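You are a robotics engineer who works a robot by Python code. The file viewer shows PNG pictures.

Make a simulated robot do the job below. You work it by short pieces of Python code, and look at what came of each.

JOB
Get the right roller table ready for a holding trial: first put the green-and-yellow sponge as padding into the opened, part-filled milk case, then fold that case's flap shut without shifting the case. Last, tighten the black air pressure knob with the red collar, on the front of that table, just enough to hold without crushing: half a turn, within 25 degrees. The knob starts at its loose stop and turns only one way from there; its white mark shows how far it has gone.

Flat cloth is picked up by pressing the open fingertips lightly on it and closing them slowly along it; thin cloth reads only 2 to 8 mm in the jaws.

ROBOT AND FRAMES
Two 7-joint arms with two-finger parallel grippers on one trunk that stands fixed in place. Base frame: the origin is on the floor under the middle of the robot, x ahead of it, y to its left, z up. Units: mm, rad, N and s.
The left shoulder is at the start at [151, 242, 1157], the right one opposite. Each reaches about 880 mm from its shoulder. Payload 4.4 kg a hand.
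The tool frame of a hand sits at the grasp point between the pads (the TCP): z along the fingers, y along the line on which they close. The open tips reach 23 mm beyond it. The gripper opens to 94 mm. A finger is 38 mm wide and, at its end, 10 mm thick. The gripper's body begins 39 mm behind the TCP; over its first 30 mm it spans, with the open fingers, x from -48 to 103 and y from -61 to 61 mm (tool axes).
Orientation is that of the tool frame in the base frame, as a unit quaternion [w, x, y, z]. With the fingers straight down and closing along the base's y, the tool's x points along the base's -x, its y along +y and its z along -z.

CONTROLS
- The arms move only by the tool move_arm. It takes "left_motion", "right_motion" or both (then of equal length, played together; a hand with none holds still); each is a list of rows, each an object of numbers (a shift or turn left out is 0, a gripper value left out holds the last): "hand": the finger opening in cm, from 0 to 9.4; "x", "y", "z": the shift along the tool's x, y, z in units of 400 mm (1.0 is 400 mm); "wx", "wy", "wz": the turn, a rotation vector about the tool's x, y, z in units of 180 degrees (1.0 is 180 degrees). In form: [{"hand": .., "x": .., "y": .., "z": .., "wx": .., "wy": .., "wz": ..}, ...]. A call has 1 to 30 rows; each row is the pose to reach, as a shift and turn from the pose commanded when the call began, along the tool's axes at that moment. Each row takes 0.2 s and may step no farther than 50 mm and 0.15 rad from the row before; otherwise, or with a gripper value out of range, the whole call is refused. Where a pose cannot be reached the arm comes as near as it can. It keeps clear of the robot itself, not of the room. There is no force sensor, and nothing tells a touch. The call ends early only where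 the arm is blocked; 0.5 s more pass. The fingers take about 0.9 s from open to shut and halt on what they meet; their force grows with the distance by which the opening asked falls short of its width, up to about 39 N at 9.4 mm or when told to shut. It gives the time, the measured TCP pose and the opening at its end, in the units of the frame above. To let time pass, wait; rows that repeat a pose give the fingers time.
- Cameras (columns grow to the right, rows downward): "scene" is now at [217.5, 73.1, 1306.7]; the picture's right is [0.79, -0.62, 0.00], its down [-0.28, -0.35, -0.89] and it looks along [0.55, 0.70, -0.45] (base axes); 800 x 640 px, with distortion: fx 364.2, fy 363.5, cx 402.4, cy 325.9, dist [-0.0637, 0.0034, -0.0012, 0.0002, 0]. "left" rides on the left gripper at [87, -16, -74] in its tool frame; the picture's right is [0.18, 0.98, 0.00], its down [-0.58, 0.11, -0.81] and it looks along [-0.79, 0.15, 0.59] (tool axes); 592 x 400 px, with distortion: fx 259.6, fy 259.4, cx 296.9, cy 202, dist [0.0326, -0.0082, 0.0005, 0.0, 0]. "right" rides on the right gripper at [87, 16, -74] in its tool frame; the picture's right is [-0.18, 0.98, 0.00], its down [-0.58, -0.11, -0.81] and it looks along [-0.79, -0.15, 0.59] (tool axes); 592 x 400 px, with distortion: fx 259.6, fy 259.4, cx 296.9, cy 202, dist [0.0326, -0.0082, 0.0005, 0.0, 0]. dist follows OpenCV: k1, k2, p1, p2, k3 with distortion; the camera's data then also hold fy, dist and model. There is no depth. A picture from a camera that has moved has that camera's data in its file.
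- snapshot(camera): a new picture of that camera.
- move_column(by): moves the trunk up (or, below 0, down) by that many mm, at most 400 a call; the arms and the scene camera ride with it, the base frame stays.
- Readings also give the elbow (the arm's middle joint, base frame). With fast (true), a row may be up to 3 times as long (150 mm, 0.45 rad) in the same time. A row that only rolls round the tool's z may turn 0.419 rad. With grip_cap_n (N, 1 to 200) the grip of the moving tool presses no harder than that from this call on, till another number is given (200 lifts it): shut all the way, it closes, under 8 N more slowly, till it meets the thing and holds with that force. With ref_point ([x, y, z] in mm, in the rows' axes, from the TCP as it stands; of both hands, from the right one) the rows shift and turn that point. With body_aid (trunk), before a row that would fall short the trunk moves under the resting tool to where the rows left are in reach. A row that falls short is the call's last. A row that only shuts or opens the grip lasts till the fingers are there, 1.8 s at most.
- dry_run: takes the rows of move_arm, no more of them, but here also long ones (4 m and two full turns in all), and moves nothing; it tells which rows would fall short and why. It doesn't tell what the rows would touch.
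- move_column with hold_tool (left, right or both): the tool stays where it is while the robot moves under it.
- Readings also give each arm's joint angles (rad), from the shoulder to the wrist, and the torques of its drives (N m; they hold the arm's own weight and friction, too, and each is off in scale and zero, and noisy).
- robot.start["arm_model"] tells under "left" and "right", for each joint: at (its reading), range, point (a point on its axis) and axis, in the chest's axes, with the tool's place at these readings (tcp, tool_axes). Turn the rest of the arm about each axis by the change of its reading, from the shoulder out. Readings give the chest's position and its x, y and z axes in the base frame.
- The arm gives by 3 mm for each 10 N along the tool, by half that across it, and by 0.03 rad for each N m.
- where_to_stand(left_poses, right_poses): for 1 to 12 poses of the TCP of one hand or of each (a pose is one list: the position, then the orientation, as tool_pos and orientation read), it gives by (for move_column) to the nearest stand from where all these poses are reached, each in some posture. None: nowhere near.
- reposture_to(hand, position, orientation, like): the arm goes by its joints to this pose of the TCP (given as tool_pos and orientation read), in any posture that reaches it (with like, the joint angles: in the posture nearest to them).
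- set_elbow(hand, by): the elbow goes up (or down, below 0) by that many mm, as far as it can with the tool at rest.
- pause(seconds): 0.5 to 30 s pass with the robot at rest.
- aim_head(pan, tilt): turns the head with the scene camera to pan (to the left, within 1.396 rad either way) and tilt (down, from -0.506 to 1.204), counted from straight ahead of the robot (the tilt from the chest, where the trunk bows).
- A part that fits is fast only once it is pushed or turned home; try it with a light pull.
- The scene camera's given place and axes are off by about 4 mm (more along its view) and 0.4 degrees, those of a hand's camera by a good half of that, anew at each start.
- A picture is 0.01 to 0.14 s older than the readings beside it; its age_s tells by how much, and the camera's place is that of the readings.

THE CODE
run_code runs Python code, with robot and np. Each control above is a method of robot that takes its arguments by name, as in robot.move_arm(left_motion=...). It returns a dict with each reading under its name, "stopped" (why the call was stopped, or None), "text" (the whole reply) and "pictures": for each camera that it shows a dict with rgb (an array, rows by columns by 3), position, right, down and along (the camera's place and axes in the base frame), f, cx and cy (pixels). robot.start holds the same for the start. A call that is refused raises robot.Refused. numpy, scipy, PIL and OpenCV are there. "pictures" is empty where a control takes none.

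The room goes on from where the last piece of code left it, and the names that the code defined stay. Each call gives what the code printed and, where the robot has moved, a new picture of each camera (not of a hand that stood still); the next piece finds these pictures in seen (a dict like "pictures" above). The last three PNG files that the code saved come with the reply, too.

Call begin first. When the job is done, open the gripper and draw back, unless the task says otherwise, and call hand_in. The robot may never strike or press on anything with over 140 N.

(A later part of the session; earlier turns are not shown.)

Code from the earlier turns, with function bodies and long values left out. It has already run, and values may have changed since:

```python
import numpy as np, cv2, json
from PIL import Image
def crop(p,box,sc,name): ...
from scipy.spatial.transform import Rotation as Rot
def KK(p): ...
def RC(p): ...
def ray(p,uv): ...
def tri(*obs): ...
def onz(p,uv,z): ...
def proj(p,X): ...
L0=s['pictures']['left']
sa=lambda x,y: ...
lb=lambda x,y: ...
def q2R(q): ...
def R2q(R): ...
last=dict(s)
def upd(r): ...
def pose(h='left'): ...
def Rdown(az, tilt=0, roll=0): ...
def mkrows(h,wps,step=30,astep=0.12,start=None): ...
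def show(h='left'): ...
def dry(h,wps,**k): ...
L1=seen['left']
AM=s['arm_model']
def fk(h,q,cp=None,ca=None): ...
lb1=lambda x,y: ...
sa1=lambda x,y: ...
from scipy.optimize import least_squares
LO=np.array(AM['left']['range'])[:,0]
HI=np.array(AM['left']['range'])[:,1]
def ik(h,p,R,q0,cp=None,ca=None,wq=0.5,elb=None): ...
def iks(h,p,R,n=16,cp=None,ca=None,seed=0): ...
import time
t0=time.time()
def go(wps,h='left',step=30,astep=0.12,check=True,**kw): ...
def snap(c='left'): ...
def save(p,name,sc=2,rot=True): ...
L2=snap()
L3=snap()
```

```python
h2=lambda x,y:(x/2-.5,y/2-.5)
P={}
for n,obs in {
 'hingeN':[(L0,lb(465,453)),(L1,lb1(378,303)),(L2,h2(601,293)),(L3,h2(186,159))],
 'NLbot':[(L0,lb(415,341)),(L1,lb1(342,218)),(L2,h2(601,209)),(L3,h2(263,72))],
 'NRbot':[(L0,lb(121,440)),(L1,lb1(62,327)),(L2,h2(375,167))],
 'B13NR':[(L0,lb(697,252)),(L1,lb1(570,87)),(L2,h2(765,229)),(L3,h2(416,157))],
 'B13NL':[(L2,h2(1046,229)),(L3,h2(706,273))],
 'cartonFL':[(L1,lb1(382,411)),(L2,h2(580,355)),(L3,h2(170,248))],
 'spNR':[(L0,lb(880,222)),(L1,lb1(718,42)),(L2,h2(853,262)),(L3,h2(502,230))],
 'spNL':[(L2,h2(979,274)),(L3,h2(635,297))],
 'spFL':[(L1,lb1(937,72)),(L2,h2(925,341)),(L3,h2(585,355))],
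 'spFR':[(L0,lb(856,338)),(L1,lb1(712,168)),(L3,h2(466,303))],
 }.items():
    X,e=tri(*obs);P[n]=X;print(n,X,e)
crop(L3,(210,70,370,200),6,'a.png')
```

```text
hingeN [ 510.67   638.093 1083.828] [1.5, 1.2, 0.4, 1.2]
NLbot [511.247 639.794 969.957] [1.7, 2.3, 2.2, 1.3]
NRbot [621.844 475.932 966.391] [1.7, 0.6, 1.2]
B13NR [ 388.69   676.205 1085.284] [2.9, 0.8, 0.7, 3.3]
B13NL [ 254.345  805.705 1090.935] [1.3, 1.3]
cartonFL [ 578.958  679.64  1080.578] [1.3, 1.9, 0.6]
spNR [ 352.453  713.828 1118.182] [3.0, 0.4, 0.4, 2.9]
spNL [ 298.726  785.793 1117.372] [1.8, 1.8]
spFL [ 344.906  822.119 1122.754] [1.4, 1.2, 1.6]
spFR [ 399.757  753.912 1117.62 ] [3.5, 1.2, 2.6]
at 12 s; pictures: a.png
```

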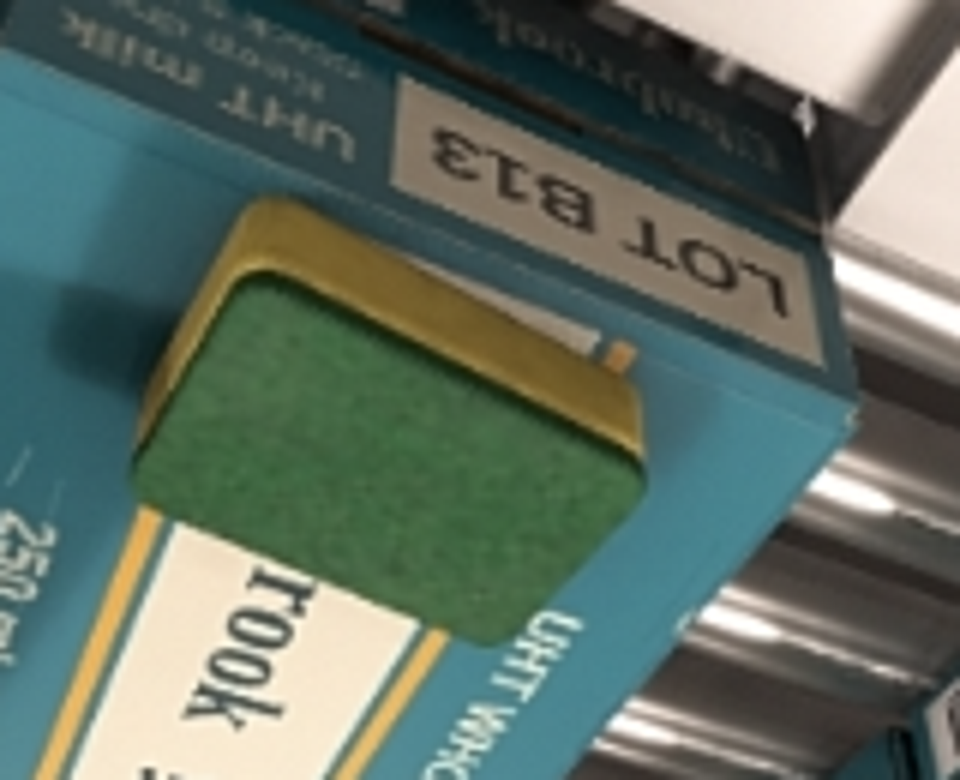

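```python
def ortho(p,z,c,half,res=0.5,az=90,grid=20):
    # top view; image up = azimuth az
    n=int(2*half/res);a=np.radians(az);up=np.array([np.cos(a),np.sin(a)]);rt=np.array([np.sin(a),-np.cos(a)])
    g=(np.arange(n)+.5-n/2)*res;X,Y=np.meshgrid(g,-g)
    W=np.stack([c[0]+X*rt[0]+Y*up[0],c[1]+X*rt[1]+Y*up[1],np.full_like(X,z)],-1).reshape(-1,3)
    Xc=(W-p['position'])@RC(p);x=Xc[:,0]/Xc[:,2];y=Xc[:,1]/Xc[:,2];k1,k2,p1,p2,k3=p['dist'];r2=x*x+y*y;d=1+k1*r2+k2*r2*r2
    u=p['f']*(x*d+2*p1*x*y+p2*(r2+2*x*x))+p['cx'];v=p['fy']*(y*d+p1*(r2+2*y*y)+2*p2*x*y)+p['cy']
    u[(Xc[:,2]<=0)|(r2>4)]=-10
    im=cv2.remap(p['rgb'],u.reshape(n,n).astype('f4'),v.reshape(n,n).astype('f4'),cv2.INTER_CUBIC)
    if grid:
        ov=im.copy()
        for k in range(-int(half//grid),int(half//grid)+1):
            i=int(round(n/2+k*grid/res));col=(255,0,0) if k==0 else (255,255,0)
            cv2.line(ov,(i,0),(i,n),col,1);cv2.line(ov,(0,i),(n,i),col,1)
        im=cv2.addWeighted(im,.65,ov,.35,0)
    return im
def row(ims,name): Image.fromarray(np.concatenate(ims,1)).save(name)
row([ortho(p,1118,(349,769),70,0.35,az=38) for p in (L1,L2,L3)],'a.png')
row([ortho(p,1084,(697,645),200,0.8,az=34) for p in (L0,L1,L2)],'b.png')
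```

```text
at 12 s; pictures: a.png, b.png
```

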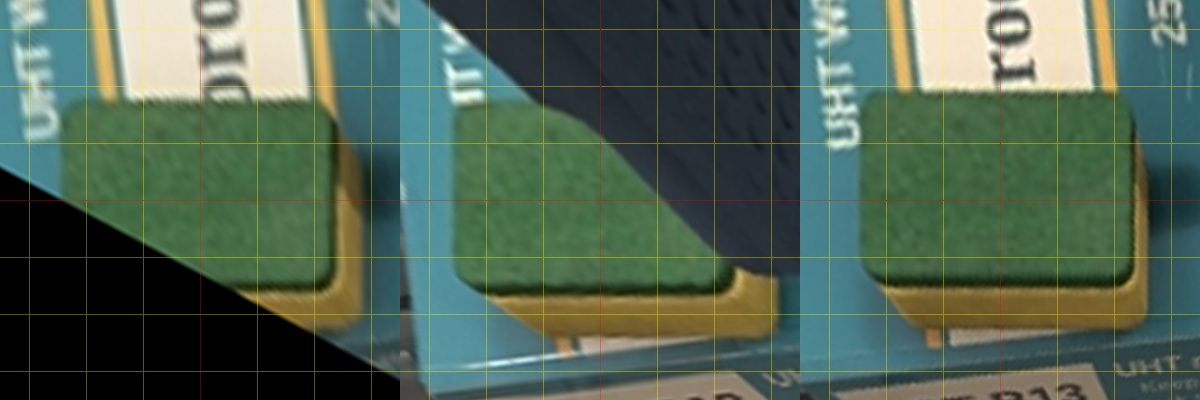

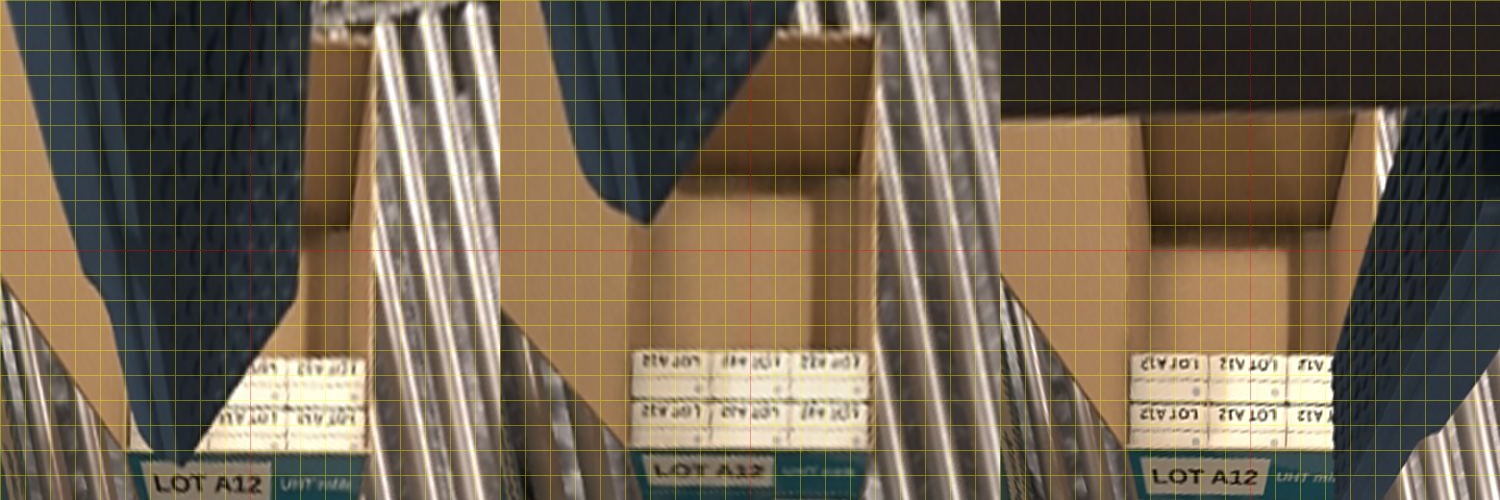

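```python
go([([295,700,1300],Rdown(140))])
go([([295,720,1300],Rdown(225)),([295,760,1290],Rdown(308))])
go([([335,791,1200],Rdown(308))])
L4=snap();save(L4,'a.png')
```

```text
t 15.0 left [294.3, 698.6, 1300.8] [-0.003, 0.941, -0.34, 0.0] w 94.2 stopped None
   q [1.312, 2.545, -1.065, 1.524, -0.986, 1.773, -1.192] tau [-2.17, 10.83, 8.81, -3.81, -0.15, -0.09, -0.02] elbow [12.6, 516.0, 1374.9] chest [110.8, -0.1, 1160.2]
t 20.7 left [297.3, 757.9, 1289.6] [0.001, 0.438, 0.899, -0.002] w 94.2 stopped None
   q [0.888, 2.543, -1.122, 1.29, -0.714, 1.588, 1.429] tau [-0.85, 17.06, 7.07, -5.78, -0.13, -0.02, -0.07] elbow [70.7, 496.2, 1423.0] chest [110.9, -0.1, 1159.9]
t 21.9 left [333.0, 791.2, 1198.4] [0.001, 0.439, 0.898, -0.004] w 94.2 stopped None
   q [0.885, 2.389, -1.189, 1.286, -0.756, 1.429, 1.457] tau [0.84, 19.89, 7.27, -5.72, -0.12, -0.08, 0.0] elbow [104.2, 535.4, 1388.3] chest [111.1, -0.3, 1160.0]
at 22 s; pictures: scene, left, a.png
```

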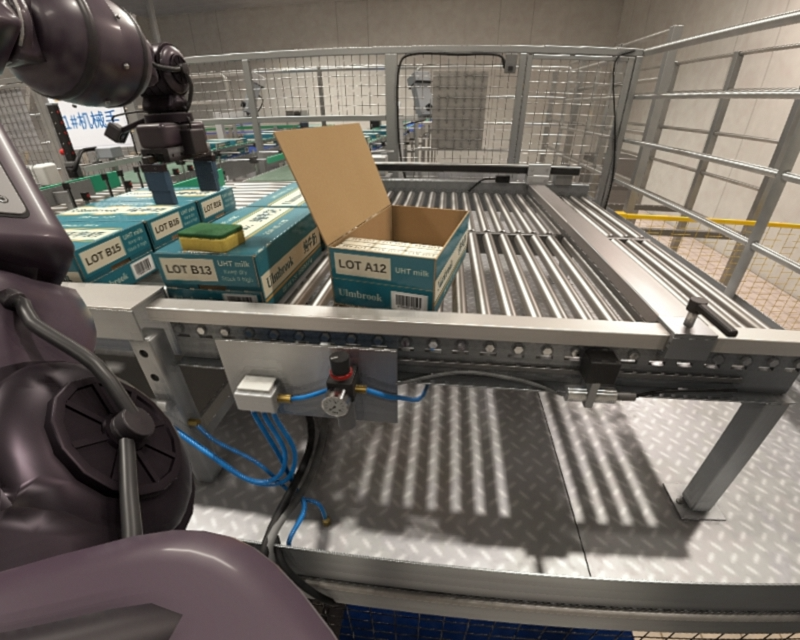

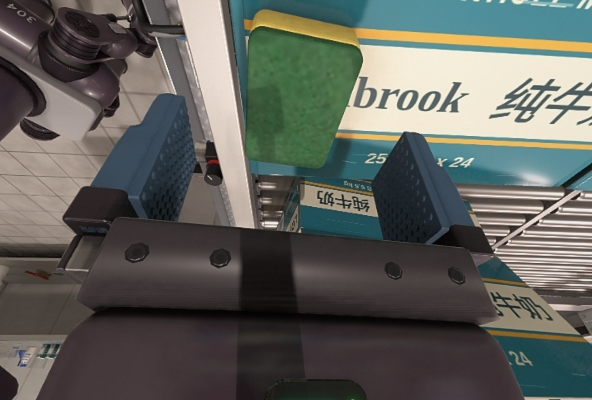

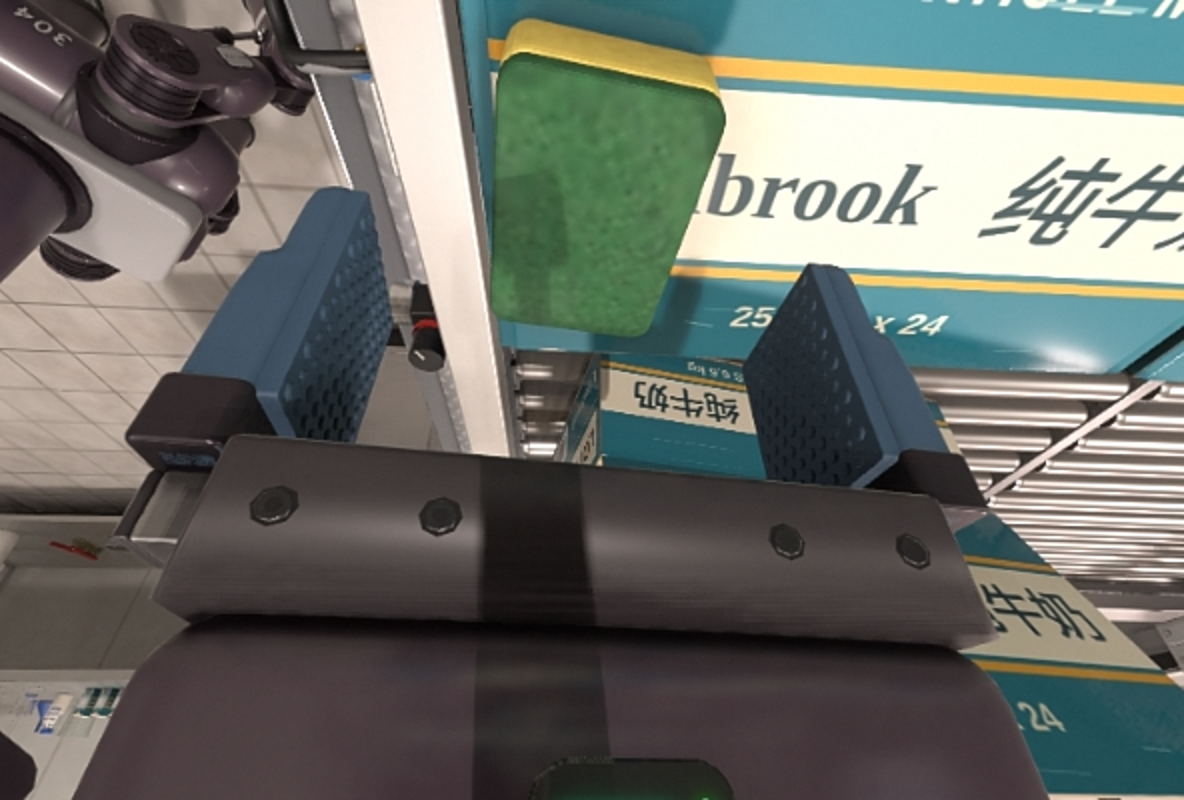

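```python
row([ortho(p,1118,(351,771),70,0.35,az=38) for p in (L2,L3,L4)],'a.png')
row([ortho(p,1086,(400,810),100,0.5,az=38) for p in (L1,L3,L4)],'b.png')
print(tri((L4,h2(425,355)),(L0,lb(245,165)),(L1,lb1(172,33)),(L2,h2(535,3))))
```

```text
(array([435.753, 494.846, 957.489]), [4.3, 1.5, 3.1, 4.1])
at 22 s; pictures: a.png, b.png
```

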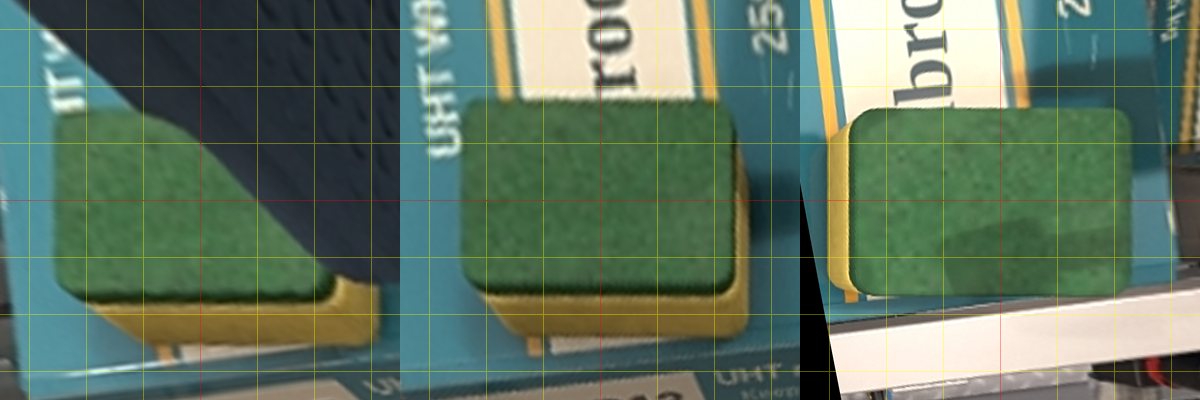

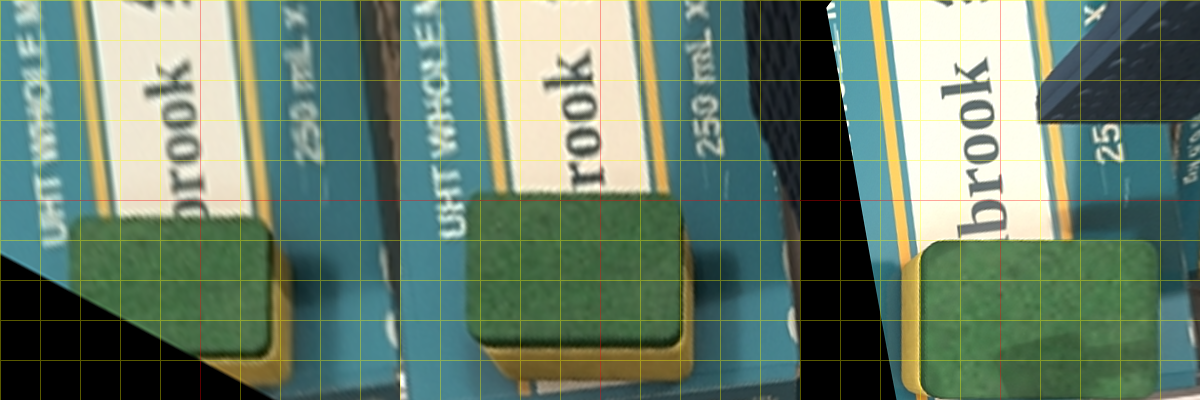

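```python
go([([350,772,1170],Rdown(308))],step=20)
go([([350,772,1116],Rdown(308))],step=15)
L5=snap();save(L5,'a.png')
```

```text
t 22.6 left [351.9, 772.6, 1169.2] [-0.002, 0.439, 0.898, 0.003] w 94.2 stopped None
   q [0.864, 2.388, -1.183, 1.395, -0.77, 1.333, 1.532] tau [1.51, 19.41, 7.72, -6.22, -0.05, 0.13, 0.01] elbow [107.5, 531.9, 1387.2] chest [111.0, 0.2, 1160.1]
t 23.8 left [348.2, 771.8, 1116.5] [0.003, 0.438, 0.899, 0.004] w 94.2 stopped None
   q [0.862, 2.36, -1.272, 1.463, -0.756, 1.199, 1.529] tau [1.85, 19.66, 7.35, -5.77, -0.05, 0.05, -0.01] elbow [110.3, 539.5, 1382.1] chest [110.8, -0.1, 1160.1]
at 24 s; pictures: scene, left, a.png
```

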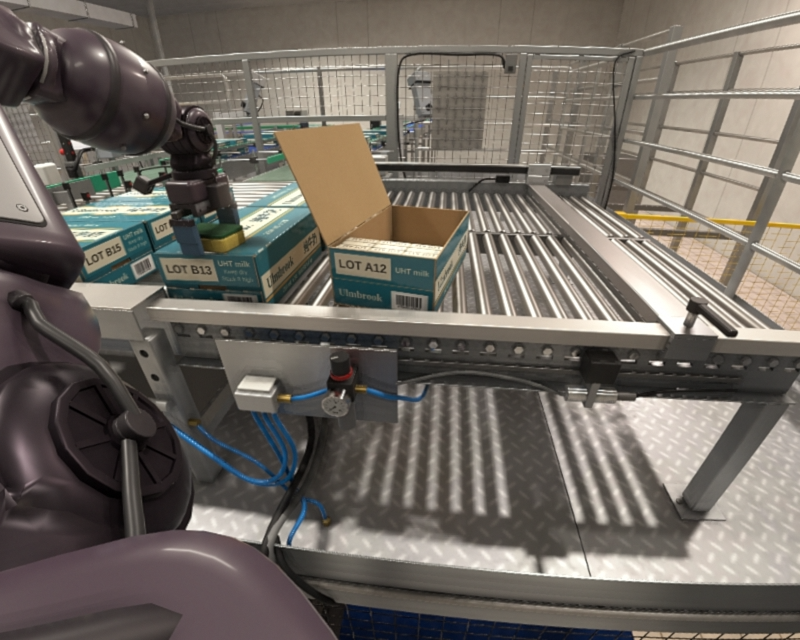

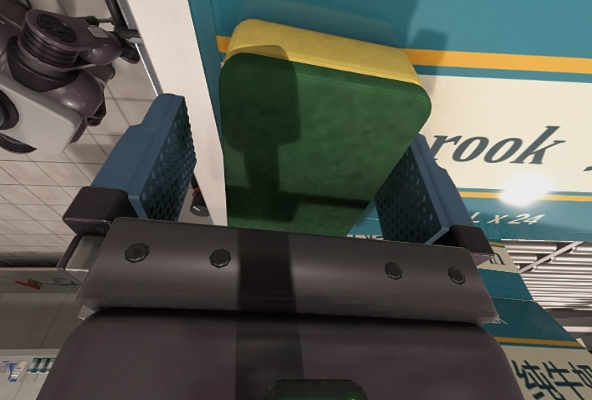

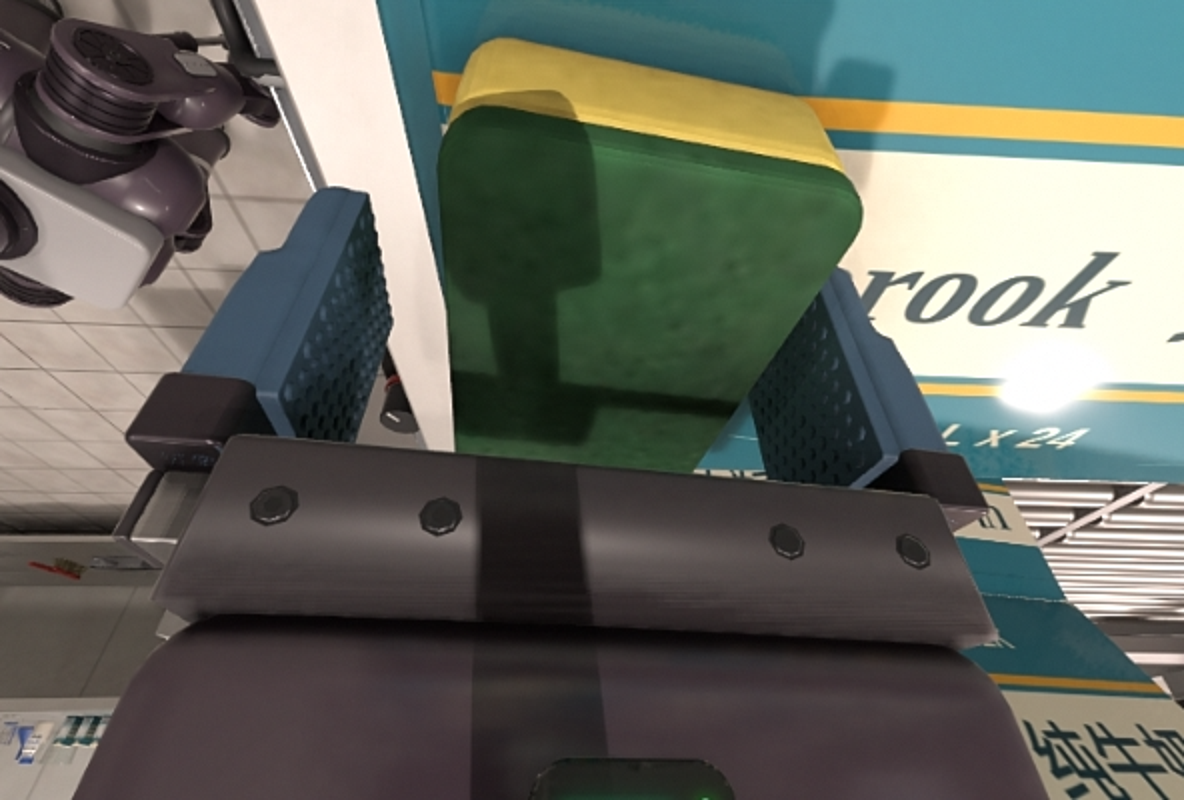

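```python
go([([350.5,773,1115],Rdown(308))],step=15)
r=upd(robot.move_arm(left_motion=[{'hand':0}]*3,grip_cap_n=10));show()
zg=pose()[0][2]
L6=snap()
go([([345,775,1180],Rdown(308))],step=15)
L7=snap();S=snap('scene');crop(S,(120,120,320,290),4,'a.png')
```

```text
t 25.1 left [350.6, 775.1, 1114.8] [-0.003, 0.438, 0.899, 0.0] w 94.2 stopped None
   q [0.853, 2.346, -1.262, 1.443, -0.763, 1.215, 1.531] tau [2.32, 19.72, 6.95, -6.12, -0.03, -0.08, -0.08] elbow [112.6, 542.9, 1373.3] chest [110.8, -0.0, 1160.1]
t 29.5 left [352.1, 773.8, 1114.9] [-0.003, 0.439, 0.898, 0.0] w 53.3 stopped None
   q [0.852, 2.344, -1.258, 1.445, -0.763, 1.215, 1.532] tau [1.54, 19.69, 7.23, -5.86, -0.16, 0.0, 0.0] elbow [112.6, 542.9, 1373.3] chest [110.9, -0.1, 1160.1]
t 30.9 left [343.1, 774.8, 1180.4] [0.001, 0.44, 0.898, -0.003] w 53.3 stopped None
   q [0.878, 2.398, -1.187, 1.37, -0.756, 1.372, 1.508] tau [0.92, 19.52, 7.14, -6.02, -0.02, 0.02, 0.0] elbow [101.3, 533.0, 1392.8] chest [111.2, -0.3, 1159.8]
at 31 s; pictures: scene, left, a.png
```

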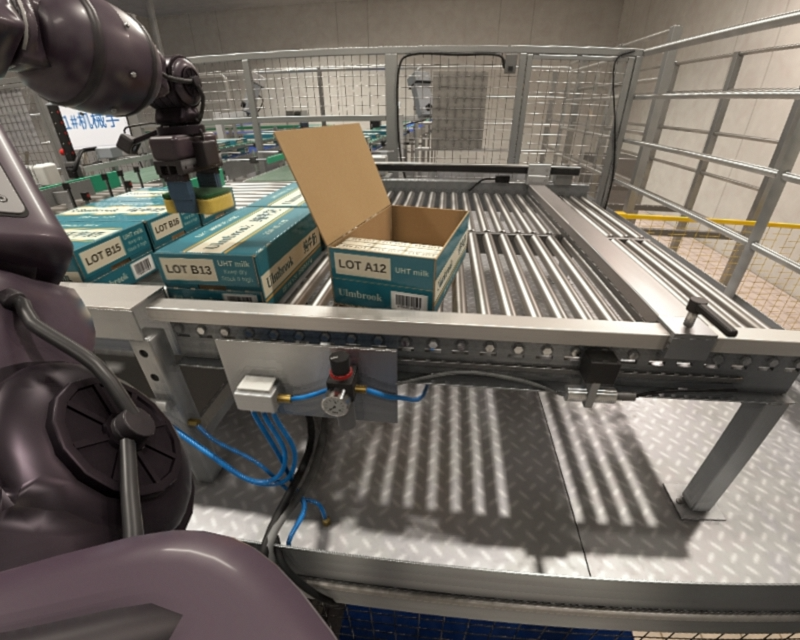

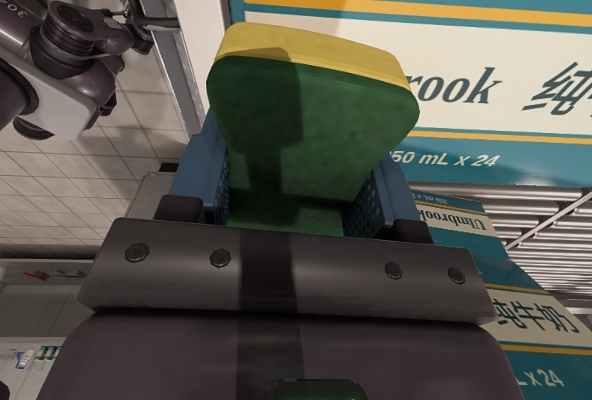

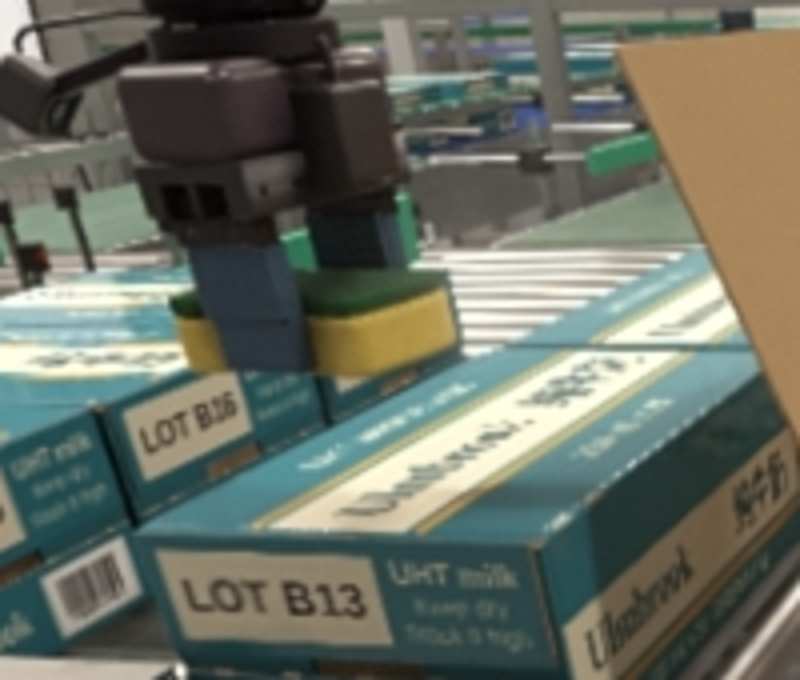

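```python
A=np.radians(33.5);U=np.array([np.cos(A),np.sin(A),0]);V=np.array([-np.sin(A),np.cos(A),0]);Z=np.array([0,0,1.])
C0=np.array([699,645,0.])
def cs(u,v,z): return C0+u*U+v*V+z*Z
def tocs(p): d=np.array(p)-C0;return np.array([d@U,d@V,d[2]])
print(tocs(P['hingeN']),tocs([464,704,1269]),tocs(P['cartonFL']),tocs(P['NRbot']),tocs([435,495,957]))
def flappts(th=112.5):
    t=np.radians(th);return np.array([cs(u,98-r*np.cos(t),1084+r*np.sin(t)) for u in np.linspace(-162,162,28) for r in np.linspace(0,200,18)])
def segd(a,b,pts):
    d=b-a;t=np.clip((pts-a)@d/(d@d),0,1);return np.linalg.norm(pts-a-t[:,None]*d,axis=1).min()
FP=flappts()
for tl in (0,-10):
  o=iks('left',cs(-5,-12,1003),Rdown(213.5,tl),n=40)
  print([ (round(segd(p[3],p[5],FP))) for q,p in o])
```

```text
[-160.858   98.187 1083.828] [-163.399  178.904 1269.   ] [ -80.982   95.141 1080.578] [-157.655  -98.398  966.391] [-302.936   20.628  957.   ]
    [ 2.09  1.31 -2.5   0.92 -0.67  1.16  0.24] elbow [ 400.  504. 1279.] margin 0.07
    [ 2.02  0.69  2.32  0.92  1.06  1.3  -0.46] elbow [ 509.  354. 1241.] margin 0.24
    [ 2.    0.67  2.27  0.92  1.12  1.33 -0.48] elbow [ 511.  350. 1233.] margin 0.30
    [ 1.99  0.66  2.25  0.92  1.15  1.34 -0.48] elbow [ 512.  349. 1230.] margin 0.32
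    [ 1.73  1.43 -1.72  0.93 -1.16  1.36  0.4 ] elbow [ 372.  540. 1226.] margin 0.65
    [ 1.64  1.43 -1.55  0.93 -1.25  1.4   0.41] elbow [ 369.  545. 1214.] margin 0.61
    [ 1.62  1.43 -1.51  0.93  1.88 -1.41 -2.72] elbow [ 369.  546. 1211.] margin 0.28
    [ 1.93  0.62  2.1   0.93  1.32  1.43 -0.51] elbow [ 518.  341. 1207.] margin 0.46
    [ 1.44  1.41 -1.17  0.93 -1.44  1.5   0.44] elbow [ 365.  551. 1184.] margin 0.50
    [ 1.81  0.57  1.87  0.93  1.57  1.56 -0.53] elbow [ 521.  336. 1168.] margin 0.45
    [ 1.34  1.38 -0.96  0.93 -1.56  1.57  0.44] elbow [ 364.  552. 1166.] margin 0.44
    [ 1.79  0.56  1.82  0.93 -1.51 -1.59  2.61] elbow [ 520.  336. 1160.] margin 0.39
    [ 1.77  0.55  1.79  0.93 -1.47 -1.61  2.61] elbow [ 520.  337. 1153.] margin 0.39
    [ 1.23  1.32 -0.68  0.92  1.41 -1.66 -2.71] elbow [ 365.  550. 1139.] margin 0.30
    [ 1.69  0.54  1.65  0.93 -1.32 -1.69  2.63] elbow [ 517.  340. 1130.] margin 0.31
    [ 1.69  0.54  1.64  0.93  1.83  1.7  -0.51] elbow [ 517.  340. 1129.] margin 0.31
    [ 1.14  1.22 -0.36  0.91  1.17 -1.78 -2.74] elbow [ 372.  541. 1105.] margin 0.23
    [ 1.13  1.22 -0.35  0.91 -1.98  1.78  0.4 ] elbow [ 372.  541. 1104.] margin 0.22
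    [ 1.12  1.19 -0.28  0.91  1.1  -1.81 -2.76] elbow [ 375.  537. 1096.] margin 0.19
    [ 1.1   1.14 -0.15  0.91 -2.17  1.86  0.35] elbow [ 380.  530. 1083.] margin 0.14
    [ 1.52  0.56  1.32  0.93  2.2   1.87 -0.43] elbow [ 502.  361. 1081.] margin 0.14
    [ 1.5   0.56  1.29  0.93  2.24  1.89 -0.41] elbow [ 500.  364. 1077.] margin 0.12
    [ 1.45  0.58  1.19  0.93 -0.78 -1.93  2.77] elbow [ 493.  373. 1065.] margin 0.08
    [ 1.11  0.98  0.19  0.91 -2.55  1.98  0.22] elbow [ 402.  500. 1050.] margin 0.02
    [ 1.38  0.62  1.04  0.93 -0.58 -1.99  2.85] elbow [ 480.  391. 1050.] margin 0.02
[127, 133, 133, 133, 95, 90, 89, 133, 80, 133, 75, 133, 133, 71, 133, 133, 70, 70, 70, 72, 133, 133, 133, 84, 133]
    [ 2.14  1.42 -2.42  1.11 -0.92  0.97  0.41] elbow [ 368.  525. 1289.] margin 0.15
    [-1.06  2.47  0.69  0.9  -0.75  1.02  0.31] elbow [ 369.  500. 1269.] margin 0.09
    [-1.08  2.46  0.74  0.89 -0.78  1.03  0.32] elbow [ 367.  503. 1266.] margin 0.07
    [-1.09  2.45  0.77  0.89 -0.8   1.04  0.33] elbow [ 366.  505. 1265.] margin 0.06
    [ 2.1   0.64  2.33  1.11  1.16  1.08 -0.59] elbow [ 511.  329. 1263.] margin 0.23
    [ 2.08  0.63  2.3   1.11  1.19  1.11 -0.6 ] elbow [ 514.  326. 1257.] margin 0.26
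    [ 2.08  0.62  2.29  1.11  1.21  1.11 -0.6 ] elbow [ 514.  325. 1255.] margin 0.27
    [ 1.79  1.52 -1.79  1.12 -1.26  1.15  0.51] elbow [ 346.  554. 1243.] margin 0.77
    [ 1.68  1.52 -1.63  1.12 -1.32  1.19  0.53] elbow [ 343.  559. 1231.] margin 0.82
    [ 2.    0.56  2.14  1.11  1.39  1.22 -0.63] elbow [ 522.  313. 1225.] margin 0.42
    [ 1.38  1.5  -1.15  1.12 -1.51  1.32  0.55] elbow [ 336.  568. 1192.] margin 0.68
    [ 1.36  1.5  -1.1   1.12 -1.53  1.34  0.55] elbow [ 335.  568. 1188.] margin 0.67
    [ 1.21  1.45 -0.83  1.11  1.49 -1.42 -2.59] elbow [ 334.  570. 1162.] margin 0.41
    [ 1.79  0.47  1.79  1.12 -1.38 -1.47  2.51] elbow [ 527.  304. 1151.] margin 0.49
    [ 1.76  0.46  1.76  1.12 -1.34 -1.5   2.52] elbow [ 527.  305. 1143.] margin 0.49
    [ 1.74  0.46  1.71  1.12 -1.3  -1.53  2.52] elbow [ 526.  306. 1134.] margin 0.48
    [ 1.72  0.46  1.69  1.12  1.87  1.54 -0.61] elbow [ 525.  307. 1129.] margin 0.46
    [ 1.08  1.37 -0.53  1.1   1.32 -1.54 -2.61] elbow [ 336.  567. 1128.] margin 0.39
    [ 1.07  1.37 -0.53  1.1   1.31 -1.54 -2.61] elbow [ 336.  567. 1128.] margin 0.39
    [ 1.04  1.33 -0.42  1.1   1.24 -1.58 -2.63] elbow [ 339.  564. 1114.] margin 0.37
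    [ 1.03  1.32 -0.4   1.1  -1.92  1.59  0.51] elbow [ 339.  563. 1110.] margin 0.41
    [ 0.98  1.2  -0.15  1.1   1.02 -1.71 -2.69] elbow [ 349.  550. 1076.] margin 0.30
    [ 0.97  1.16 -0.08  1.1  -2.19  1.75  0.43] elbow [ 353.  544. 1065.] margin 0.26
    [ 1.5   0.47  1.33  1.12  2.25  1.77 -0.49] elbow [ 505.  334. 1061.] margin 0.24
    [ 1.48  0.48  1.3   1.12  2.29  1.79 -0.48] elbow [ 502.  337. 1056.] margin 0.22
    [ 0.97  1.07  0.09  1.1  -2.37  1.82  0.36] elbow [ 365.  528. 1042.] margin 0.18
    [ 1.42  0.49  1.21  1.12 -0.74 -1.83  2.71] elbow [ 494.  348. 1042.] margin 0.18
    [ 1.38  0.51  1.14  1.12 -0.66 -1.86  2.75] elbow [ 488.  357. 1032.] margin 0.14
    [ 1.    0.95  0.27  1.1  -2.59  1.9   0.26] elbow [ 382.  504. 1021.] margin 0.11
[114, 120, 119, 118, 132, 132, 132, 91, 86, 132, 74, 73, 68, 132, 132, 132, 132, 63, 63, 62, 62, 63, 64, 132, 132, 68, 132, 132, 80]
at 31 s; pictures: none, as the robot has not moved
```

```python
go([([310,745,1230],Rdown(308)),([335,600,1245],Rdown(308)),([480,480,1245],Rdown(290))],step=25)
go([([530,500,1240],Rdown(213.5,-5))],step=25)
```

```text
t 34.8 left [483.9, 482.0, 1243.1] [0.001, 0.572, 0.82, 0.001] w 53.3 stopped None
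   q [1.255, 2.049, -0.578, 1.885, -1.066, 1.794, 2.318] tau [8.05, 12.88, 9.47, -3.18, 0.03, -0.01, -0.09] elbow [163.3, 585.8, 1314.8] chest [111.4, -0.0, 1159.8]
t 37.7 left [528.3, 499.2, 1240.7] [-0.013, 0.957, 0.287, 0.041] w 53.3 stopped None
   q [1.253, 1.908, -0.531, 1.778, -1.241, 1.831, 0.962] tau [10.59, 13.18, 10.53, -2.32, -0.24, 0.03, 0.01] elbow [206.4, 591.7, 1286.0] chest [111.1, -0.1, 1159.9]
at 38 s; pictures: scene, left
```

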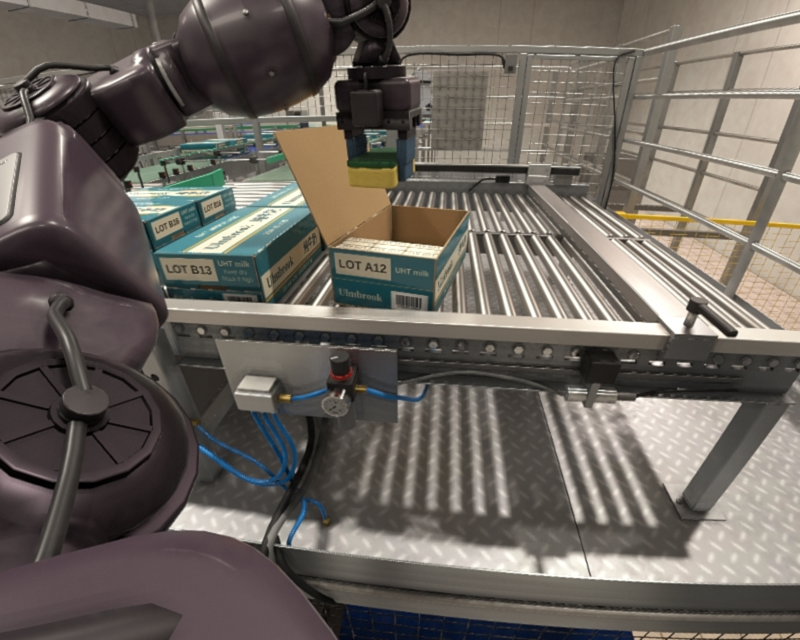

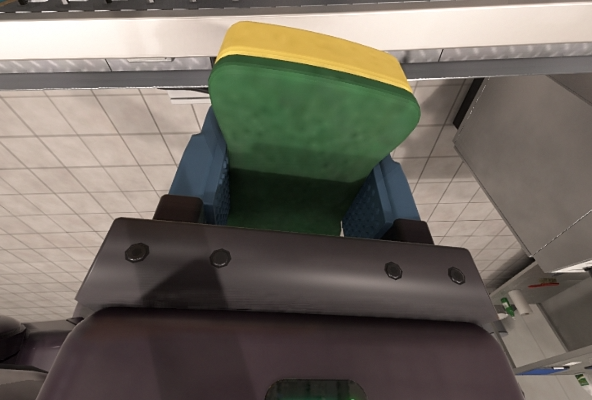

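```python
r=upd(robot.set_elbow(hand='left',by=130));show();print(r['text'][:200])
def clr(th=112.5):
    t,R,pts=fk('left',last['left_joint angles']);F=flappts(th)
    print('   forearm-flap',round(segd(pts[3],pts[5],F)),'upper',round(segd(pts[1],pts[3],F)),'tcp cs',tocs(pose()[0]))
clr()
dry('left',[(cs(-5,-10,1150),Rdown(213.5,-5)),(cs(-5,-10,1003),Rdown(213.5,-3))])
```

```text
t 40.3 left [528.3, 499.2, 1240.4] [-0.013, 0.956, 0.289, 0.04] w 53.3 stopped None
   q [1.379, 1.902, -0.681, 1.787, -1.251, 1.817, 0.965] tau [10.63, 12.04, 10.35, -2.54, -0.07, 0.07, -0.06] elbow [204.1, 593.6, 1289.3] chest [108.3, -0.3, 1165.3]
time_s: 40.3
left_tool_pos: [528.3, 499.2, 1240.4]
left_orientation: [-0.013, 0.956, 0.289, 0.04]
left_gripper_width: 53.3
left_joint angles: [1.379, 1.902, -0.681, 1.787, -1.251, 1.817, 0.965]
left_j
   forearm-flap 207 upper 286 tcp cs [-222.817  -27.365 1240.4  ]
every row is in reach
at 40 s; pictures: scene
```

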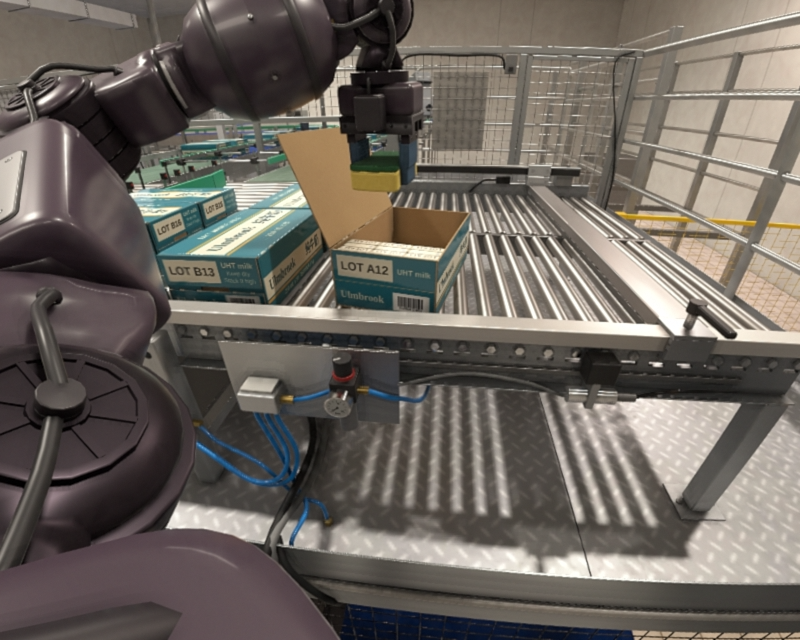

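```python
print(r['text'])
def trace(p,R,q0,j=2,vals=np.arange(-0.4,-2.5,-0.25),th=112.5):
    q=np.array(q0,float);F=flappts(th)
    for v in vals:
        def f(x):
            t,Rr,pts=fk('left',x);return np.concatenate([t-p,Rot.from_matrix(R.T@Rr).as_rotvec()*300,[100*(x[j]-v)]])
        rr=least_squares(f,np.clip(q,LO+.01,HI-.01),bounds=(LO,HI),max_nfev=50);q=rr.x;pts=fk('left',q)[2]
        print('  ',q.round(2),'elb',pts[3].round(),'err %.1f'%np.linalg.norm(rr.fun),'clr',round(segd(pts[3],pts[5],F)))
trace(*pose(),last['left_joint angles'])
print()
trace(cs(-5,-10,1150),Rdown(213.5,-5),last['left_joint angles'])
```

```text
time_s: 40.3
left_tool_pos: [528.3, 499.2, 1240.4]
left_orientation: [-0.013, 0.956, 0.289, 0.04]
left_gripper_width: 53.3
left_joint angles: [1.379, 1.902, -0.681, 1.787, -1.251, 1.817, 0.965]
left_joint torques: [10.63, 12.04, 10.35, -2.54, -0.07, 0.07, -0.06]
left_elbow: [204.1, 593.6, 1289.3]
left hand out of reach, approached as far as the arm can: row 1
right_tool_pos: [316.8, 34.2, 1397.0]
right_orientation: [-0.003, 0.001, 1.0, 0.001]
right_gripper_width: 94.2
right_joint angles: [2.361, 0.578, -0.665, 1.841, -0.791, 2.004, -0.983]
right_joint torques: [17.99, 6.26, 7.39, -7.12, -0.06, -0.12, 0.17]
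right_elbow: [465.0, -233.8, 1394.5]
trunk travel left (down, up): [-167.0, 221.0]
chest position: [108.3, -0.3, 1165.3]
chest axes: [[0.9542, 0.0, -0.2991], [0.0, 1.0, 0.0], [0.2991, 0.0, 0.9542]]
head pan, tilt: [0.906, 0.548]
   [ 1.1   1.89 -0.4   1.77 -1.25  1.83  0.97] elb [ 205.  592. 1287.] err 0.0 clr 205
   [ 1.34  1.91 -0.65  1.79 -1.25  1.81  0.96] elb [ 203.  591. 1292.] err 0.0 clr 206
   [ 1.58  1.91 -0.9   1.8  -1.25  1.81  0.96] elb [ 203.  590. 1294.] err 0.0 clr 207
   [ 1.83  1.91 -1.15  1.81 -1.26  1.8   0.96] elb [ 202.  590. 1295.] err 0.0 clr 207
   [ 2.07  1.91 -1.4   1.81 -1.27  1.8   0.96] elb [ 201.  590. 1297.] err 0.0 clr 208
   [ 2.32  1.91 -1.65  1.81 -1.28  1.8   0.96] elb [ 201.  590. 1298.] err 0.0 clr 208
   [ 2.56  1.91 -1.9   1.81 -1.3   1.8   0.96] elb [ 201.  589. 1299.] err 0.0 clr 208
   [ 2.81  1.91 -2.15  1.8  -1.31  1.79  0.96] elb [ 200.  589. 1300.] err 0.0 clr 209
   [ 2.97  1.9  -2.32  1.79 -1.31  1.78  0.95] elb [ 201.  588. 1303.] err 8.3 clr 209

   [ 1.37  1.3  -0.4   0.9  -2.01  1.92  0.38] elb [ 380.  538. 1178.] err 0.0 clr 110
   [ 1.44  1.37 -0.65  0.9  -1.82  1.83  0.42] elb [ 370.  544. 1201.] err 0.0 clr 111
   [ 1.54  1.43 -0.9   0.91 -1.67  1.75  0.43] elb [ 362.  547. 1223.] err 0.0 clr 114
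   [ 1.67  1.46 -1.15  0.91 -1.53  1.68  0.43] elb [ 358.  546. 1244.] err 0.0 clr 118
   [ 1.8   1.48 -1.4   0.92 -1.41  1.62  0.43] elb [ 355.  543. 1262.] err 0.0 clr 123
   [ 1.94  1.48 -1.65  0.92 -1.3   1.55  0.41] elb [ 354.  538. 1281.] err 0.0 clr 129
   [ 2.07  1.47 -1.9   0.91 -1.18  1.49  0.39] elb [ 355.  531. 1298.] err 0.0 clr 136
   [ 2.2   1.44 -2.15  0.91 -1.04  1.43  0.36] elb [ 358.  522. 1316.] err 0.0 clr 145
   [ 2.31  1.4  -2.4   0.91 -0.89  1.36  0.32] elb [ 362.  510. 1334.] err 0.0 clr 155
at 40 s; pictures: none, as the robot has not moved
```

```python
go([(cs(-100,-15,1180),Rdown(213.5,-5))],step=20);clr()
go([(cs(-5,-10,1150),Rdown(213.5,-5))],step=20);clr()
L8=snap();save(L8,'a.png')
```

```text
t 42.1 left [624.7, 576.6, 1181.0] [-0.012, 0.957, 0.288, 0.04] w 53.3 stopped None
   q [1.358, 1.663, -0.738, 1.396, -1.492, 1.792, 0.714] tau [14.87, 14.54, 11.02, -0.21, -0.25, -0.14, 0.04] elbow [281.0, 587.0, 1239.1] chest [108.1, -0.3, 1165.3]
   forearm-flap 128 upper 220 tcp cs [ -99.71   -16.029 1181.   ]
t 43.6 left [700.2, 632.3, 1150.7] [-0.013, 0.957, 0.286, 0.044] w 53.3 stopped None
   q [1.508, 1.412, -0.812, 0.913, -1.719, 1.784, 0.429] tau [19.89, 13.47, 8.53, 2.08, -0.18, -0.2, -0.02] elbow [362.7, 546.4, 1215.3] chest [108.0, -0.2, 1165.4]
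   forearm-flap 113 upper 178 tcp cs [  -6.009  -11.253 1150.7  ]
at 44 s; pictures: scene, left, a.png
```

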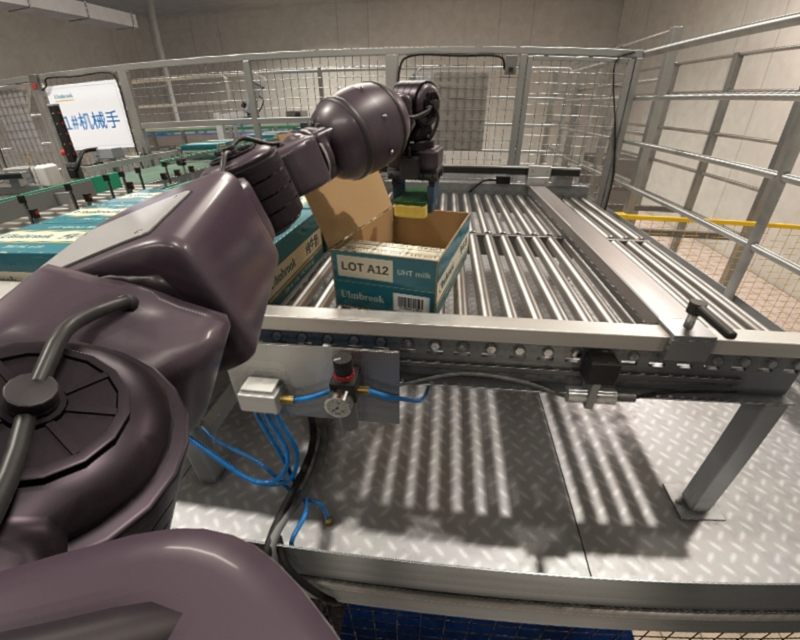

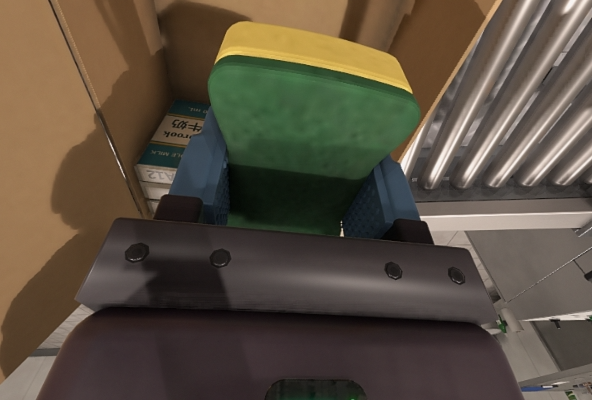

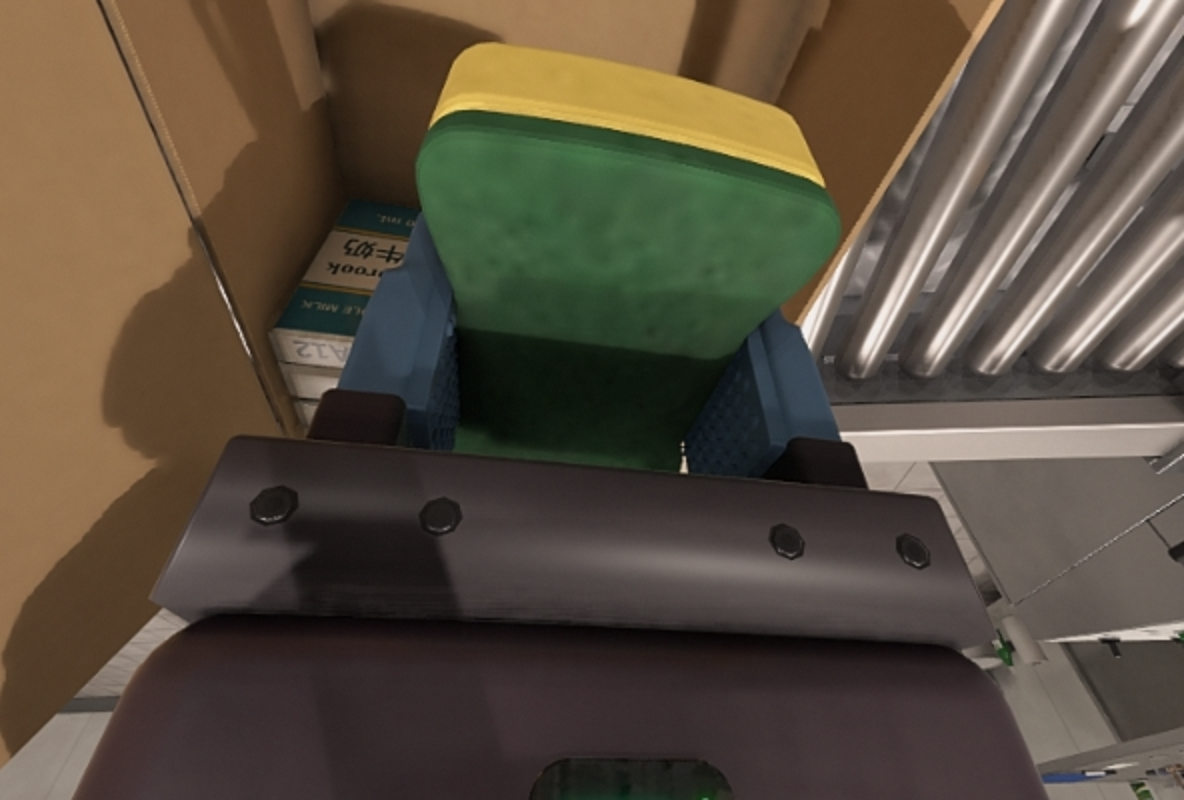

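```python
r=upd(robot.set_elbow(hand='left',by=110));show();clr()
for uv in [(100,0),(185,200),(285,425),(1003,0),(900,160),(805,315)]:
    print(uv,tocs(onz(L8,h2(*uv),1084)))
print('carton top corner',tocs(onz(L8,h2(272,333),1080)),'carton bottom',tocs(onz(L8,h2(348,203),973)))
X,e=tri((L8,h2(272,333)),(L2,h2(580,355)),(L3,h2(170,248)));print(tocs(X),e)
```

```text
t 46.5 left [702.9, 634.3, 1147.3] [-0.014, 0.957, 0.286, 0.043] w 53.3 stopped None
   q [2.225, 1.424, -2.222, 0.908, -1.0, 1.403, 0.347] tau [21.81, -0.65, 7.57, -4.64, -0.17, -0.02, 0.01] elbow [360.4, 518.3, 1319.4] chest [106.6, 0.4, 1164.7]
   forearm-flap 147 upper 219 tcp cs [  -2.654  -11.075 1147.3  ]
(100, 0) [  24.803  105.548 1084.   ]
(185, 200) [ -22.502  105.839 1084.   ]
(285, 425) [-127.347  104.332 1084.   ]
(1003, 0) [  61.025  -95.31  1084.   ]
(900, 160) [  24.619  -94.452 1084.   ]
(805, 315) [ -31.166  -94.767 1084.   ]
carton top corner [ -75.909   97.928 1080.   ] carton bottom [-80.835 101.625 973.   ]
[ -78.367   96.601 1078.258] [2.5, 1.4, 2.6]
at 47 s; pictures: scene, right, left
```

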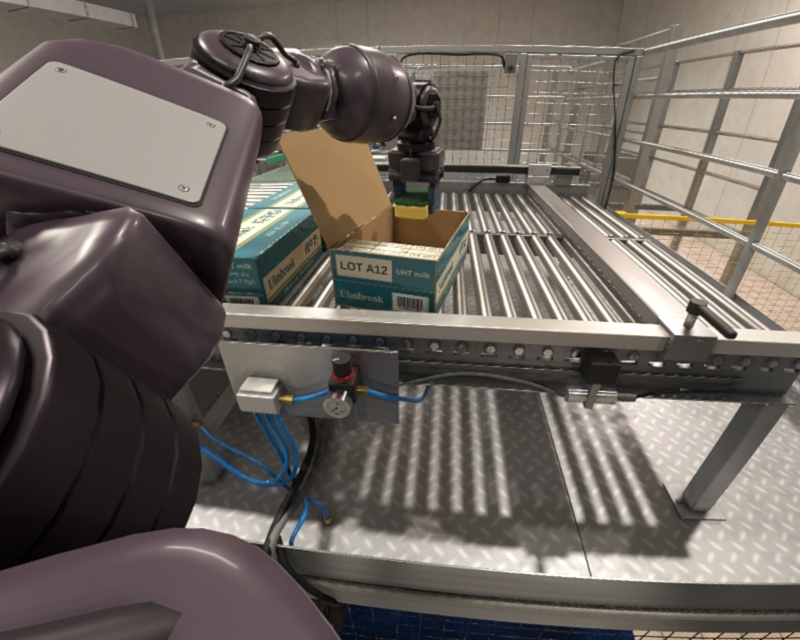

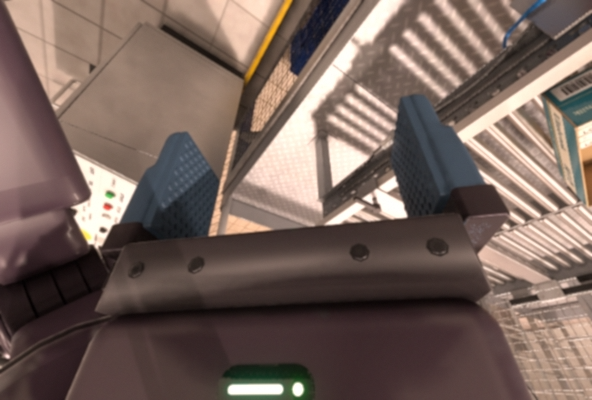

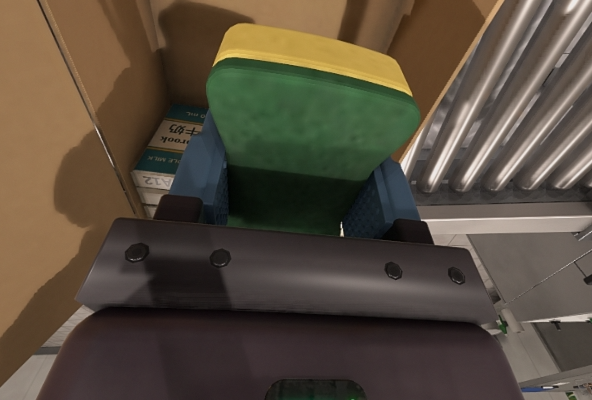

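```python
go([(cs(0,2,1130),Rdown(213.5,-2)),(cs(0,2,1070),Rdown(213.5,0))],step=15);clr()
go([(cs(0,2,1025),Rdown(213.5,0))],step=12);clr()
L9=snap();S=snap('scene');crop(S,(280,80,520,320),4,'a.png')
```

```text
t 48.6 left [696.3, 646.2, 1072.9] [0.004, 0.957, 0.289, 0.001] w 53.3 stopped None
   q [2.035, 1.408, -2.149, 0.862, -0.937, 1.379, 0.297] tau [21.21, 2.21, 6.7, -5.2, -0.03, 0.05, -0.04] elbow [374.0, 524.8, 1281.2] chest [107.9, -0.6, 1164.1]
   forearm-flap 120 upper 201 tcp cs [  -1.589    2.491 1072.9  ]
t 49.9 left [697.1, 645.3, 1026.1] [-0.002, 0.957, 0.291, -0.001] w 53.3 stopped None
   q [1.941, 1.388, -2.133, 0.866, -0.918, 1.302, 0.293] tau [21.26, 4.12, 6.34, -5.18, -0.05, -0.11, -0.05] elbow [379.5, 525.6, 1259.8] chest [107.7, -0.6, 1164.2]
   forearm-flap 109 upper 193 tcp cs [  -1.419    1.299 1026.1  ]
at 50 s; pictures: scene, right, left, a.png
```

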